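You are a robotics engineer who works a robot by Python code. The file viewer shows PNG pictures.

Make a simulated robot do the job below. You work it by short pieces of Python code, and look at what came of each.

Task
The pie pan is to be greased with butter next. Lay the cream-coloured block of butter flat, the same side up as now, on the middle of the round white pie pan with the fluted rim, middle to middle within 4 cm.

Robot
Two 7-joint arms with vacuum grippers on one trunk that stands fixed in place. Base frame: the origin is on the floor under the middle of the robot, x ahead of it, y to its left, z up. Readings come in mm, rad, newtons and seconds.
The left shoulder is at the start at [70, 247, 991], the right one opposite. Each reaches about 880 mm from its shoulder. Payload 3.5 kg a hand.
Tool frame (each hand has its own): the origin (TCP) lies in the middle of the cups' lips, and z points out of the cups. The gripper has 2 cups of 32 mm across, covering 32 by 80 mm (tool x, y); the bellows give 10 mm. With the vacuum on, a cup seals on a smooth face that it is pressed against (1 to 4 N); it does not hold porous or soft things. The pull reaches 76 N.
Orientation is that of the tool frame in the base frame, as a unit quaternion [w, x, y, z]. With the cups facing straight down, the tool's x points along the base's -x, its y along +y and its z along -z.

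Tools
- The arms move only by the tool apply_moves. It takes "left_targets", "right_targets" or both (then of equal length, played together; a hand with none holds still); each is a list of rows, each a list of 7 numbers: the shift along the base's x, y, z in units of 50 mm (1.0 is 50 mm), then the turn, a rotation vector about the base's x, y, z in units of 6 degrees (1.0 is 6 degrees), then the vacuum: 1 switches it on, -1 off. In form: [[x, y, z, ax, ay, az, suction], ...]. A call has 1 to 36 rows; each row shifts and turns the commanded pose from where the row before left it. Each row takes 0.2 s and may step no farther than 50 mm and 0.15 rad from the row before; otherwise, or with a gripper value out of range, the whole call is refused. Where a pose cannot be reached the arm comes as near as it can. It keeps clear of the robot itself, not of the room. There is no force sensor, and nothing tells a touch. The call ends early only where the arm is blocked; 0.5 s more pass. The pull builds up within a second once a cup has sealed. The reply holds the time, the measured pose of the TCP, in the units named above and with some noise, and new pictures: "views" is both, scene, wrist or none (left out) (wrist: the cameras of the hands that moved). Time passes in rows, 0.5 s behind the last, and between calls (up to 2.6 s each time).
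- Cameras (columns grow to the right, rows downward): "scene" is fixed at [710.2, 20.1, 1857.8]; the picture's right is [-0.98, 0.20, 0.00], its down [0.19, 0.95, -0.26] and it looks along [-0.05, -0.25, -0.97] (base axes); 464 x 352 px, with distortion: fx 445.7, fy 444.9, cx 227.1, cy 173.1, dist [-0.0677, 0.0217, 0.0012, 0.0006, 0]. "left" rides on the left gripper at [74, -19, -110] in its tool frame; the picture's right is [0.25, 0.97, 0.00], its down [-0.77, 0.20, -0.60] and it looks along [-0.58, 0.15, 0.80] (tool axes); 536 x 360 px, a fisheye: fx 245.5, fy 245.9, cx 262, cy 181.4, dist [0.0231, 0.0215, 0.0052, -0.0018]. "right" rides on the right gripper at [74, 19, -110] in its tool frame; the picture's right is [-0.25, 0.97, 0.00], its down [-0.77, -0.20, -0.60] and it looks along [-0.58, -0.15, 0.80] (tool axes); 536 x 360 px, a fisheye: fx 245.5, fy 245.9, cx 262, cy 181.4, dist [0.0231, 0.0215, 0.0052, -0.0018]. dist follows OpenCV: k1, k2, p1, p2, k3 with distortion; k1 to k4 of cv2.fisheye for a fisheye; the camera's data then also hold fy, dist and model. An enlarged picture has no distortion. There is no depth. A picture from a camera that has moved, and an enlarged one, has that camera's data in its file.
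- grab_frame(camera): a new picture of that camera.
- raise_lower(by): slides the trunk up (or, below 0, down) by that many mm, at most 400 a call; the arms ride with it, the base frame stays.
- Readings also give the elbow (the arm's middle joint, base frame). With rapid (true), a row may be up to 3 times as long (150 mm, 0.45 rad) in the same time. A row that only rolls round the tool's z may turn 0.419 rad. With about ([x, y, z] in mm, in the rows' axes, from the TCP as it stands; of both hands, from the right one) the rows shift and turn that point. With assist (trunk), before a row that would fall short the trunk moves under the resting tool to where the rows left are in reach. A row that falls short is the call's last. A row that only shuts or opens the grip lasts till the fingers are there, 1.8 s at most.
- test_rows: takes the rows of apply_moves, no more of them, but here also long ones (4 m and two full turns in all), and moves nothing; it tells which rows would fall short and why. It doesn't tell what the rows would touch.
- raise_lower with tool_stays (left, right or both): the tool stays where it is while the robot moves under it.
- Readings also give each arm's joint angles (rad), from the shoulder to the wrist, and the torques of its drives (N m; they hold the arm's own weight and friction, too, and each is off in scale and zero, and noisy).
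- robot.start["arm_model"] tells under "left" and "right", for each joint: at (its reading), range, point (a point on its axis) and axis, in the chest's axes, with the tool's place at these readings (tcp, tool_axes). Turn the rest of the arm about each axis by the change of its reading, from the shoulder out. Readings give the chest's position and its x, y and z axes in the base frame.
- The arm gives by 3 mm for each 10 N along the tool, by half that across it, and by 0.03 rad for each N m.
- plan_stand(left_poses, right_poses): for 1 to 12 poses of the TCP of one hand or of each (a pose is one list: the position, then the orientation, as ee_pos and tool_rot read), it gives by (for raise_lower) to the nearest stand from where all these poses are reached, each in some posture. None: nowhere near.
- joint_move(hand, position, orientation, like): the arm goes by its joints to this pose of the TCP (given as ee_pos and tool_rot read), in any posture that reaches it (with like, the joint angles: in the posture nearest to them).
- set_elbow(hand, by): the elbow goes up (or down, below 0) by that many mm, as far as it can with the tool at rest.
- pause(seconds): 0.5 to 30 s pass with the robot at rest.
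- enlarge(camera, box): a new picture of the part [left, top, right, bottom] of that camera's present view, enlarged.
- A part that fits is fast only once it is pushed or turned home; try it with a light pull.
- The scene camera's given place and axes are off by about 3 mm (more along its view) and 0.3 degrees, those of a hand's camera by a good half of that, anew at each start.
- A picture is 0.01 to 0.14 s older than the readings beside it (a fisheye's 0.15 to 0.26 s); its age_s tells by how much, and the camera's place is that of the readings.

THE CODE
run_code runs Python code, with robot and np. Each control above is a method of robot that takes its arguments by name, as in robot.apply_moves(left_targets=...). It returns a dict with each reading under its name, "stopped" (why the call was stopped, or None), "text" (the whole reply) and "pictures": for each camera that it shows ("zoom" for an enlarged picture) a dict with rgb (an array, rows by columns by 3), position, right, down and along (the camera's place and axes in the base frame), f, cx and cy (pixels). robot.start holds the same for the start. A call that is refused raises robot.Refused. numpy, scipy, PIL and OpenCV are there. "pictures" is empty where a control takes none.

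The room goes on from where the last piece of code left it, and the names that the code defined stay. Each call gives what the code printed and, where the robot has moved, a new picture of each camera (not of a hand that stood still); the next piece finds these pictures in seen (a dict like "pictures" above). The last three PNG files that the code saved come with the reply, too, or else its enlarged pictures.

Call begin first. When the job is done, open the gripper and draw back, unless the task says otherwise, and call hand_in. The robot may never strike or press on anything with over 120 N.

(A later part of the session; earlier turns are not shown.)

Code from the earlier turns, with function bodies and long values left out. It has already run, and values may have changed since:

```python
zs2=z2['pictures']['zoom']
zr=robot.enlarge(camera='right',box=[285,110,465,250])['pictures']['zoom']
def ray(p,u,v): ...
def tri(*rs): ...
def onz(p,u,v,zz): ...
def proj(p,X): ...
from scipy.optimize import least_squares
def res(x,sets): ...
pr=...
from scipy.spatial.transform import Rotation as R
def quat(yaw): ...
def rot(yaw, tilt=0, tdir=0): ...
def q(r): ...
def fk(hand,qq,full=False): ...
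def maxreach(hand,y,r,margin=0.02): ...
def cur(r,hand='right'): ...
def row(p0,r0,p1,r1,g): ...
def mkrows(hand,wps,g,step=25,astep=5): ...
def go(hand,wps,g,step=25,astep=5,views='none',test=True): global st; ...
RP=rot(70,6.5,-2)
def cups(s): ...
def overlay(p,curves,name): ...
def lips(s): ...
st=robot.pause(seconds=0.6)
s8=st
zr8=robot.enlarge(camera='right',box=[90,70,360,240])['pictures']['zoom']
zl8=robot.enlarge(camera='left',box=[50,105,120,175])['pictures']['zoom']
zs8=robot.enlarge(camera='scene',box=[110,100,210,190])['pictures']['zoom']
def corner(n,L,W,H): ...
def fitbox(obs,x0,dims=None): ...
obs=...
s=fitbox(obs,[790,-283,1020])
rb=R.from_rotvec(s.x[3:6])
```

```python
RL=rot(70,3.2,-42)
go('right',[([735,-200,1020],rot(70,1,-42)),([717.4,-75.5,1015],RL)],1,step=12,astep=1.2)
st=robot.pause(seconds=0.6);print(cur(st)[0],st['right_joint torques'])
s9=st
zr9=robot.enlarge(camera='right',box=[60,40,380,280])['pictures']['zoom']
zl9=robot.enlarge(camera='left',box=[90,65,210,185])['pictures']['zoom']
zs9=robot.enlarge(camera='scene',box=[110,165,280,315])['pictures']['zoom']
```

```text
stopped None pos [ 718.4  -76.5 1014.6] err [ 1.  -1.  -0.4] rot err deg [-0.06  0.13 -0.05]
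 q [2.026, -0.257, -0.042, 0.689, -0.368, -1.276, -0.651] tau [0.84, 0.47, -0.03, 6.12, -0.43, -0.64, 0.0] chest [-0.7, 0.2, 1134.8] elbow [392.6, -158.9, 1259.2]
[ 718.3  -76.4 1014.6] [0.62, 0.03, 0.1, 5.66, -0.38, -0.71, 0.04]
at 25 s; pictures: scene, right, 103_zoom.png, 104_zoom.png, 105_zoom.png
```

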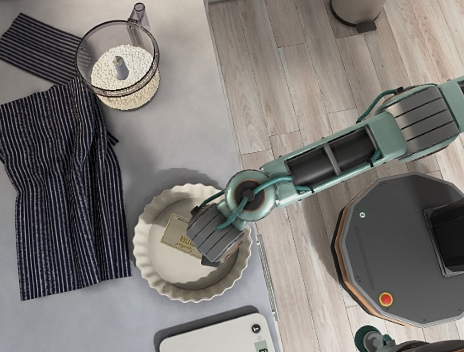

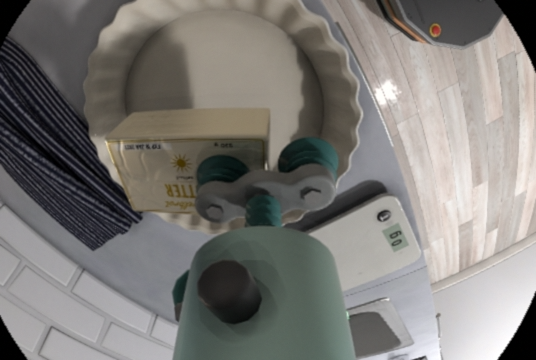

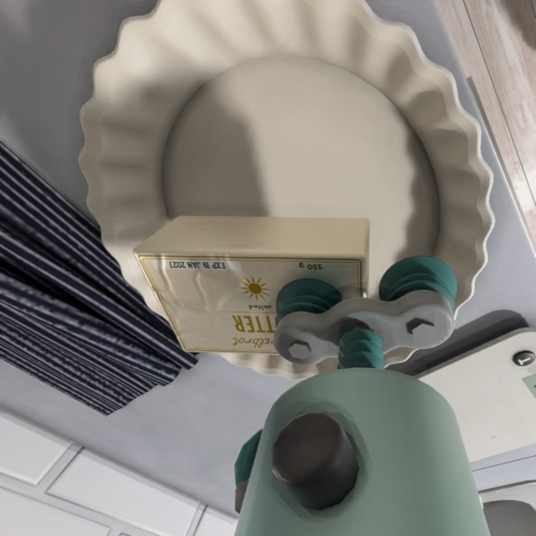

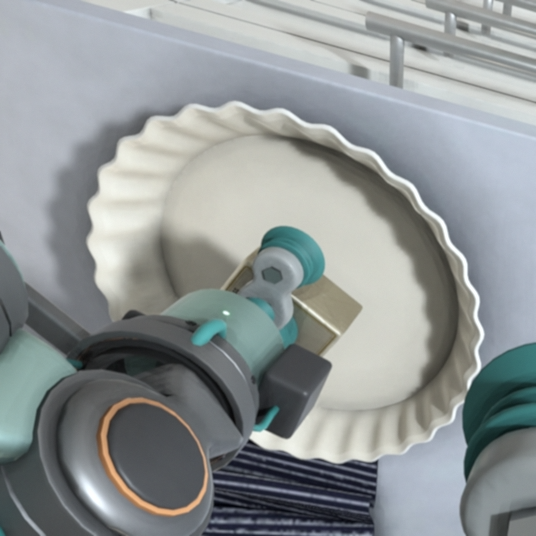

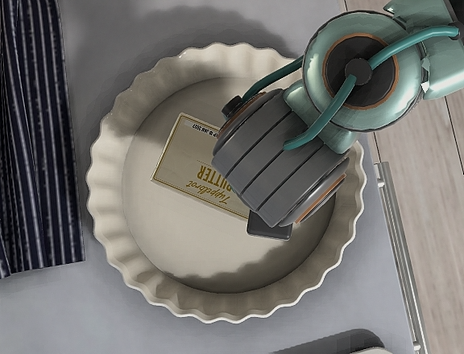

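```python
fs=[(124,170),(131,137),(160,102),(200,81),(240,77),(280,88),(315,118),(335,160),(335,205),(320,245),(280,280),(230,293),(180,283),(140,245),(123,205)]
fr=[(163,180),(172,132),(200,90),(245,62),(290,55),(340,67),(390,101),(425,150),(439,205)]
fl=[(161,235),(170,187),(205,150),(260,135),(320,146),(390,185),(440,245),(459,310),(445,365),(400,402),(350,411)]
for sets in ([(zs2,fs),(zr9,fr),(zl9,fl)],[(zr9,fr),(zl9,fl),(zr,pr[:0]+[(163,275),(175,305),(210,329),(250,334),(300,322),(350,297),(390,255),(409,205),(400,172),(370,149)])],[(zs2,fs),(zr9,fr)]):
    s=least_squares(res,[750,-100,915,100],args=(sets,));print('floor',s.x,np.abs(s.fun).max())
go('right',[([717,-75.5,970],RL)],1,step=6,astep=1.2)
st=robot.pause(seconds=0.5);print(cur(st)[0],st['right_joint torques'])
zr10=robot.enlarge(camera='right',box=[90,70,360,240])['pictures']['zoom']
zl10=robot.enlarge(camera='left',box=[120,95,180,155])['pictures']['zoom']
```

```text
floor [759.17 -91.41 923.27  96.27] 3.5797040026438225
floor [761.1  -95.26 916.28  96.72] 1.787211209086081
floor [760.17 -90.76 918.79  97.17] 3.2328987560585034
stopped None pos [717.5 -76.4 971.1] err [ 0.5 -0.9  1.1] rot err deg [-0.06  0.13 -0.05]
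 q [1.974, -0.274, -0.079, 0.724, -0.363, -1.185, -0.656] tau [1.18, 0.12, 0.06, 5.83, -0.46, -0.65, 0.03] chest [-0.8, 0.4, 1134.8] elbow [400.4, -153.0, 1242.7]
[717.4 -76.4 971.4] [0.89, 0.49, 0.19, 5.58, -0.44, -0.73, -0.02]
at 27 s; pictures: scene, right, 110_zoom.png, 111_zoom.png
```

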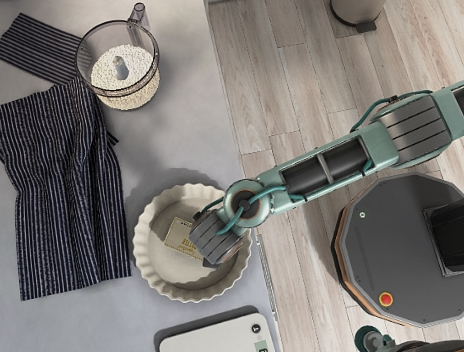

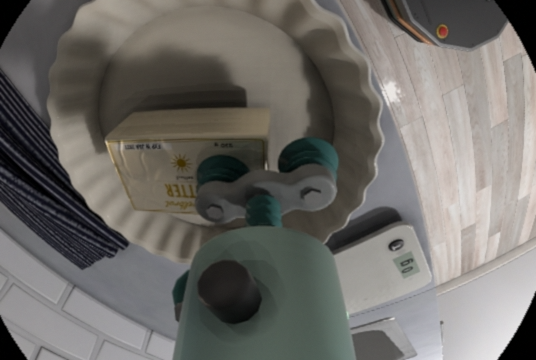

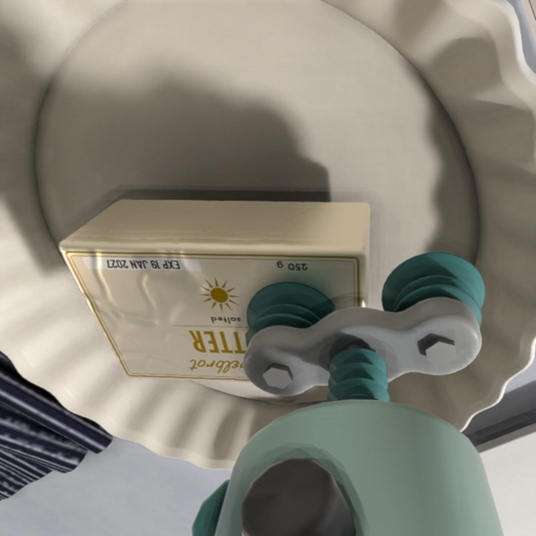

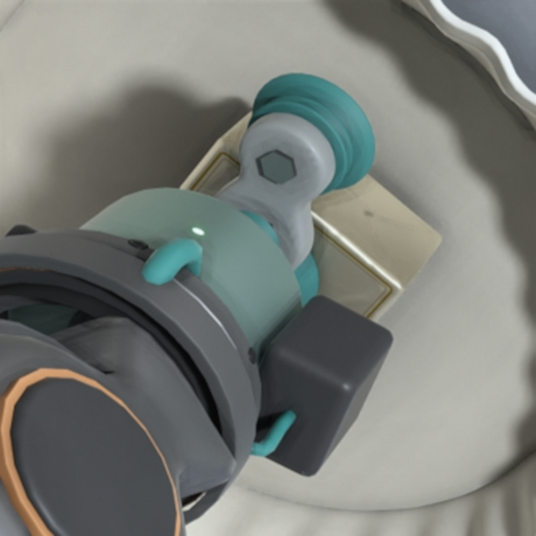

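```python
base=None
for zz in (962,960,958,956,954):
    go('right',[([717,-75,zz],RL)],1,step=3,astep=1.2,test=False)
    t=np.array(st['right_joint torques'])
    if base is None: base=np.array([1.0,5.7])
    F=((base[0]-t[0])/0.69+(t[3]-base[1])/0.35)/2
    print(zz,'F est',round(F,1))
    if F>4: break
zr11=robot.enlarge(camera='right',box=[90,70,360,240])['pictures']['zoom']
zl11=robot.enlarge(camera='left',box=[120,95,180,155])['pictures']['zoom']
```

```text
stopped None pos [718.3 -75.3 962.3] err [ 1.3 -0.3  0.3] rot err deg [-0.06  0.13 -0.05]
 q [1.963, -0.276, -0.082, 0.726, -0.36, -1.175, -0.656] tau [1.28, -0.3, 0.06, 6.0, -0.52, -0.67, 0.03] chest [-0.6, 0.3, 1134.8] elbow [398.8, -151.3, 1237.5]
962 F est 0.2
stopped None pos [718.6 -74.5 959.8] err [ 1.6  0.5 -0.2] rot err deg [-0.06  0.13 -0.05]
 q [1.958, -0.278, -0.084, 0.724, -0.36, -1.171, -0.656] tau [1.34, 0.85, 0.08, 5.61, -0.61, -0.64, 0.0] chest [-0.6, 0.3, 1134.8] elbow [404.0, -156.5, 1235.7]
960 F est -0.4
stopped None pos [716.7 -76.1 960.6] err [-0.3 -1.1  2.6] rot err deg [-0.09 -0.03 -0.05]
 q [1.96, -0.279, -0.089, 0.733, -0.36, -1.161, -0.656] tau [-0.56, 0.69, 0.52, 5.85, -0.45, -0.79, 0.02] chest [-1.0, 0.4, 1134.8] elbow [400.4, -155.0, 1238.5]
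958 F est 1.3
stopped None pos [717.2 -75.4 958.5] err [ 0.2 -0.4  2.5] rot err deg [ 0.01 -0.37 -0.04]
 q [1.958, -0.281, -0.089, 0.73, -0.358, -1.159, -0.656] tau [-1.01, 0.79, 0.8, 6.07, -0.53, -0.95, -0.05] chest [-1.2, 0.3, 1134.8] elbow [401.7, -151.5, 1233.6]
956 F est 2.0
stopped None pos [717.6 -74.5 958.4] err [0.6 0.5 4.4] rot err deg [ 0.37 -0.68 -0.02]
 q [1.962, -0.281, -0.091, 0.742, -0.361, -1.143, -0.656] tau [-3.33, 0.0, 0.76, 8.52, -0.81, -1.23, 0.01] chest [-0.6, -1.0, 1133.6] elbow [400.8, -151.0, 1237.6]
954 F est 7.2
at 30 s; pictures: scene, right, 118_zoom.png, 119_zoom.png
```

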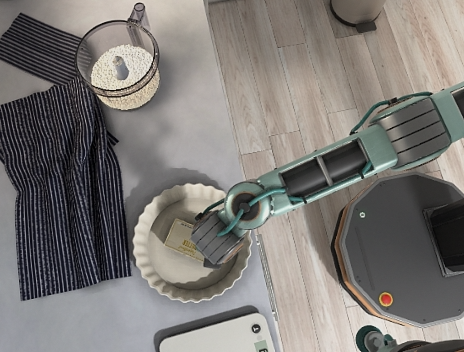

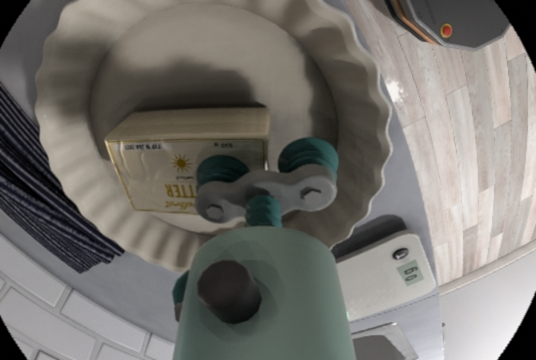

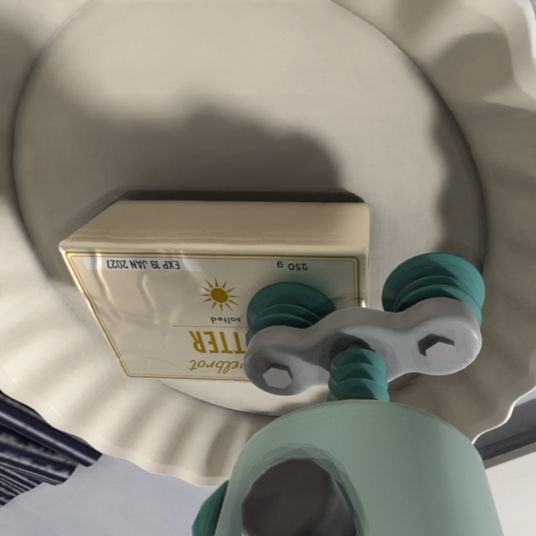

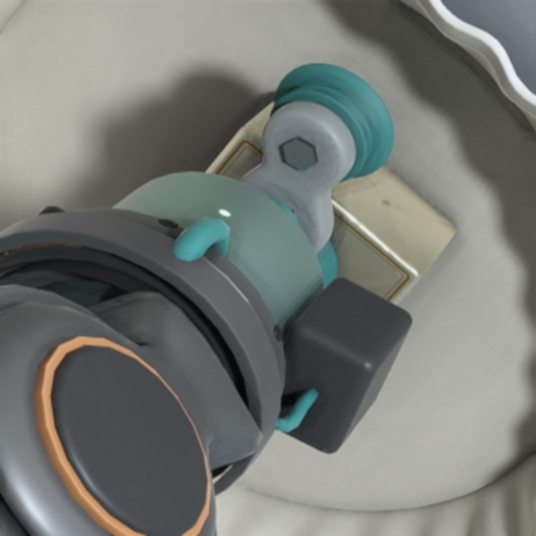

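```python
go('right',[([717,-75,956],RL)],1,step=3,test=False)
st=robot.apply_moves(right_targets=[[0,0,0,0,0,0,-1]]*3)
st=robot.pause(seconds=1.0);print(cur(st)[0],st['right_joint torques'])
go('right',[([717,-75,980],RL)],-1,step=4)
```

```text
stopped None pos [717.6 -74.4 958.4] err [0.6 0.6 2.4] rot err deg [ 0.08 -0.47 -0.19]
 q [1.963, -0.281, -0.091, 0.742, -0.36, -1.148, -0.654] tau [-3.32, -0.22, 1.07, 7.36, -0.76, -1.16, -0.02] chest [0.0, -1.0, 1135.2] elbow [401.8, -153.0, 1237.0]
[717.8 -74.9 955.4] [23.27, 2.91, -0.95, -6.77, 0.04, -0.01, -0.01]
stopped None pos [718.1 -75.1 979.2] err [ 1.1 -0.1 -0.8] rot err deg [ 0.32 -0.02 -0.2 ]
 q [1.984, -0.269, -0.068, 0.716, -0.363, -1.204, -0.653] tau [22.82, 3.12, -0.88, -7.15, 0.03, 0.01, -0.01] chest [0.0, -0.9, 1135.2] elbow [397.5, -153.7, 1243.3]
at 35 s; pictures: scene, right
```

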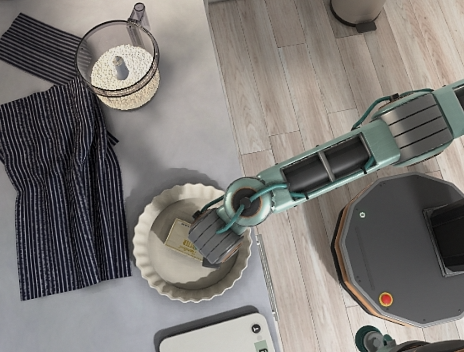

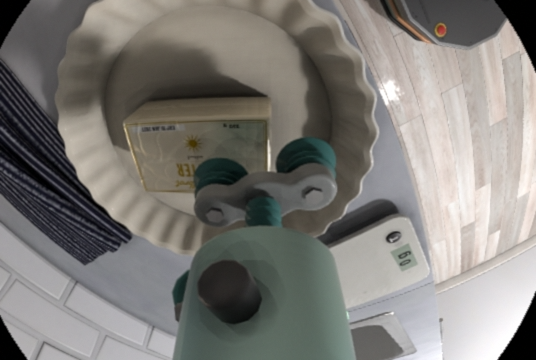

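```python
go('right',[([705,-85,1060],rot(70)),([540,-300,1180],rot(30))],-1,step=20)
st=robot.pause(seconds=1.0)
zsF=robot.enlarge(camera='scene',box=[110,165,280,315])['pictures']['zoom']
zlF=robot.enlarge(camera='left',box=[90,65,210,185])['pictures']['zoom']
```

```text
stopped None pos [ 540.2 -300.2 1180.1] err [ 0.2 -0.2  0.1] rot err deg [ 0.36 -0.02 -0.09]
 q [2.78, -0.031, -0.253, 1.581, -0.339, -1.194, -0.433] tau [14.08, -1.68, -1.05, -6.95, -0.04, -0.07, -0.01] chest [0.3, -0.7, 1135.2] elbow [223.8, -241.1, 1458.8]
at 41 s; pictures: scene, right, 130_zoom.png, 131_zoom.png
```

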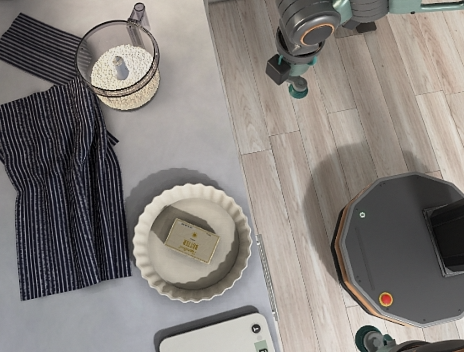

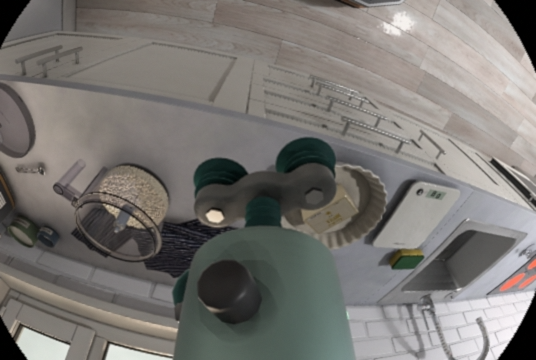

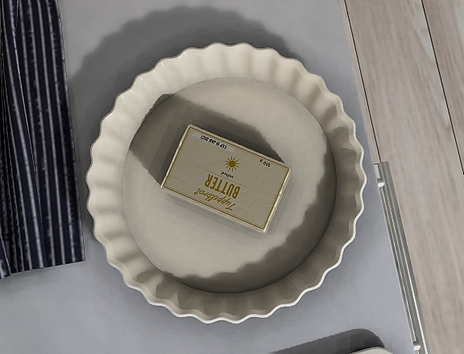

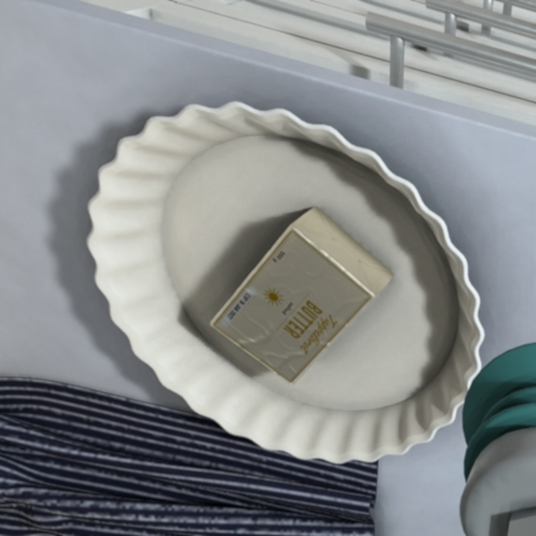

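```python
C=[tri(ray(zsF,*a),ray(zlF,*b))[0] for a,b in [((190,124),(210,323)),((291,168),(292,227)),((263,230),(375,296)),((161,187),(292,383))]]
print(np.array(C));c=np.mean(C,0)
s=least_squares(res,[750,-100,915,100],args=([(zsF,fs),(zlF,fl)],));print('butter',c,'pan',s.x,'offset',np.linalg.norm(c[:2]-s.x[:2]))
```

```text
[[ 780.84 -143.13  959.22]
 [ 702.15  -88.15  960.03]
 [ 736.14  -41.4   955.87]
 [ 814.79  -94.86  957.09]]
butter [758.48 -91.89 958.05] pan [758.23 -91.24 922.78  96.27] offset 0.695612606820917
at 41 s; pictures: none, as the robot has not moved
```

Request:
hand_in()

```text
Handed in.
```

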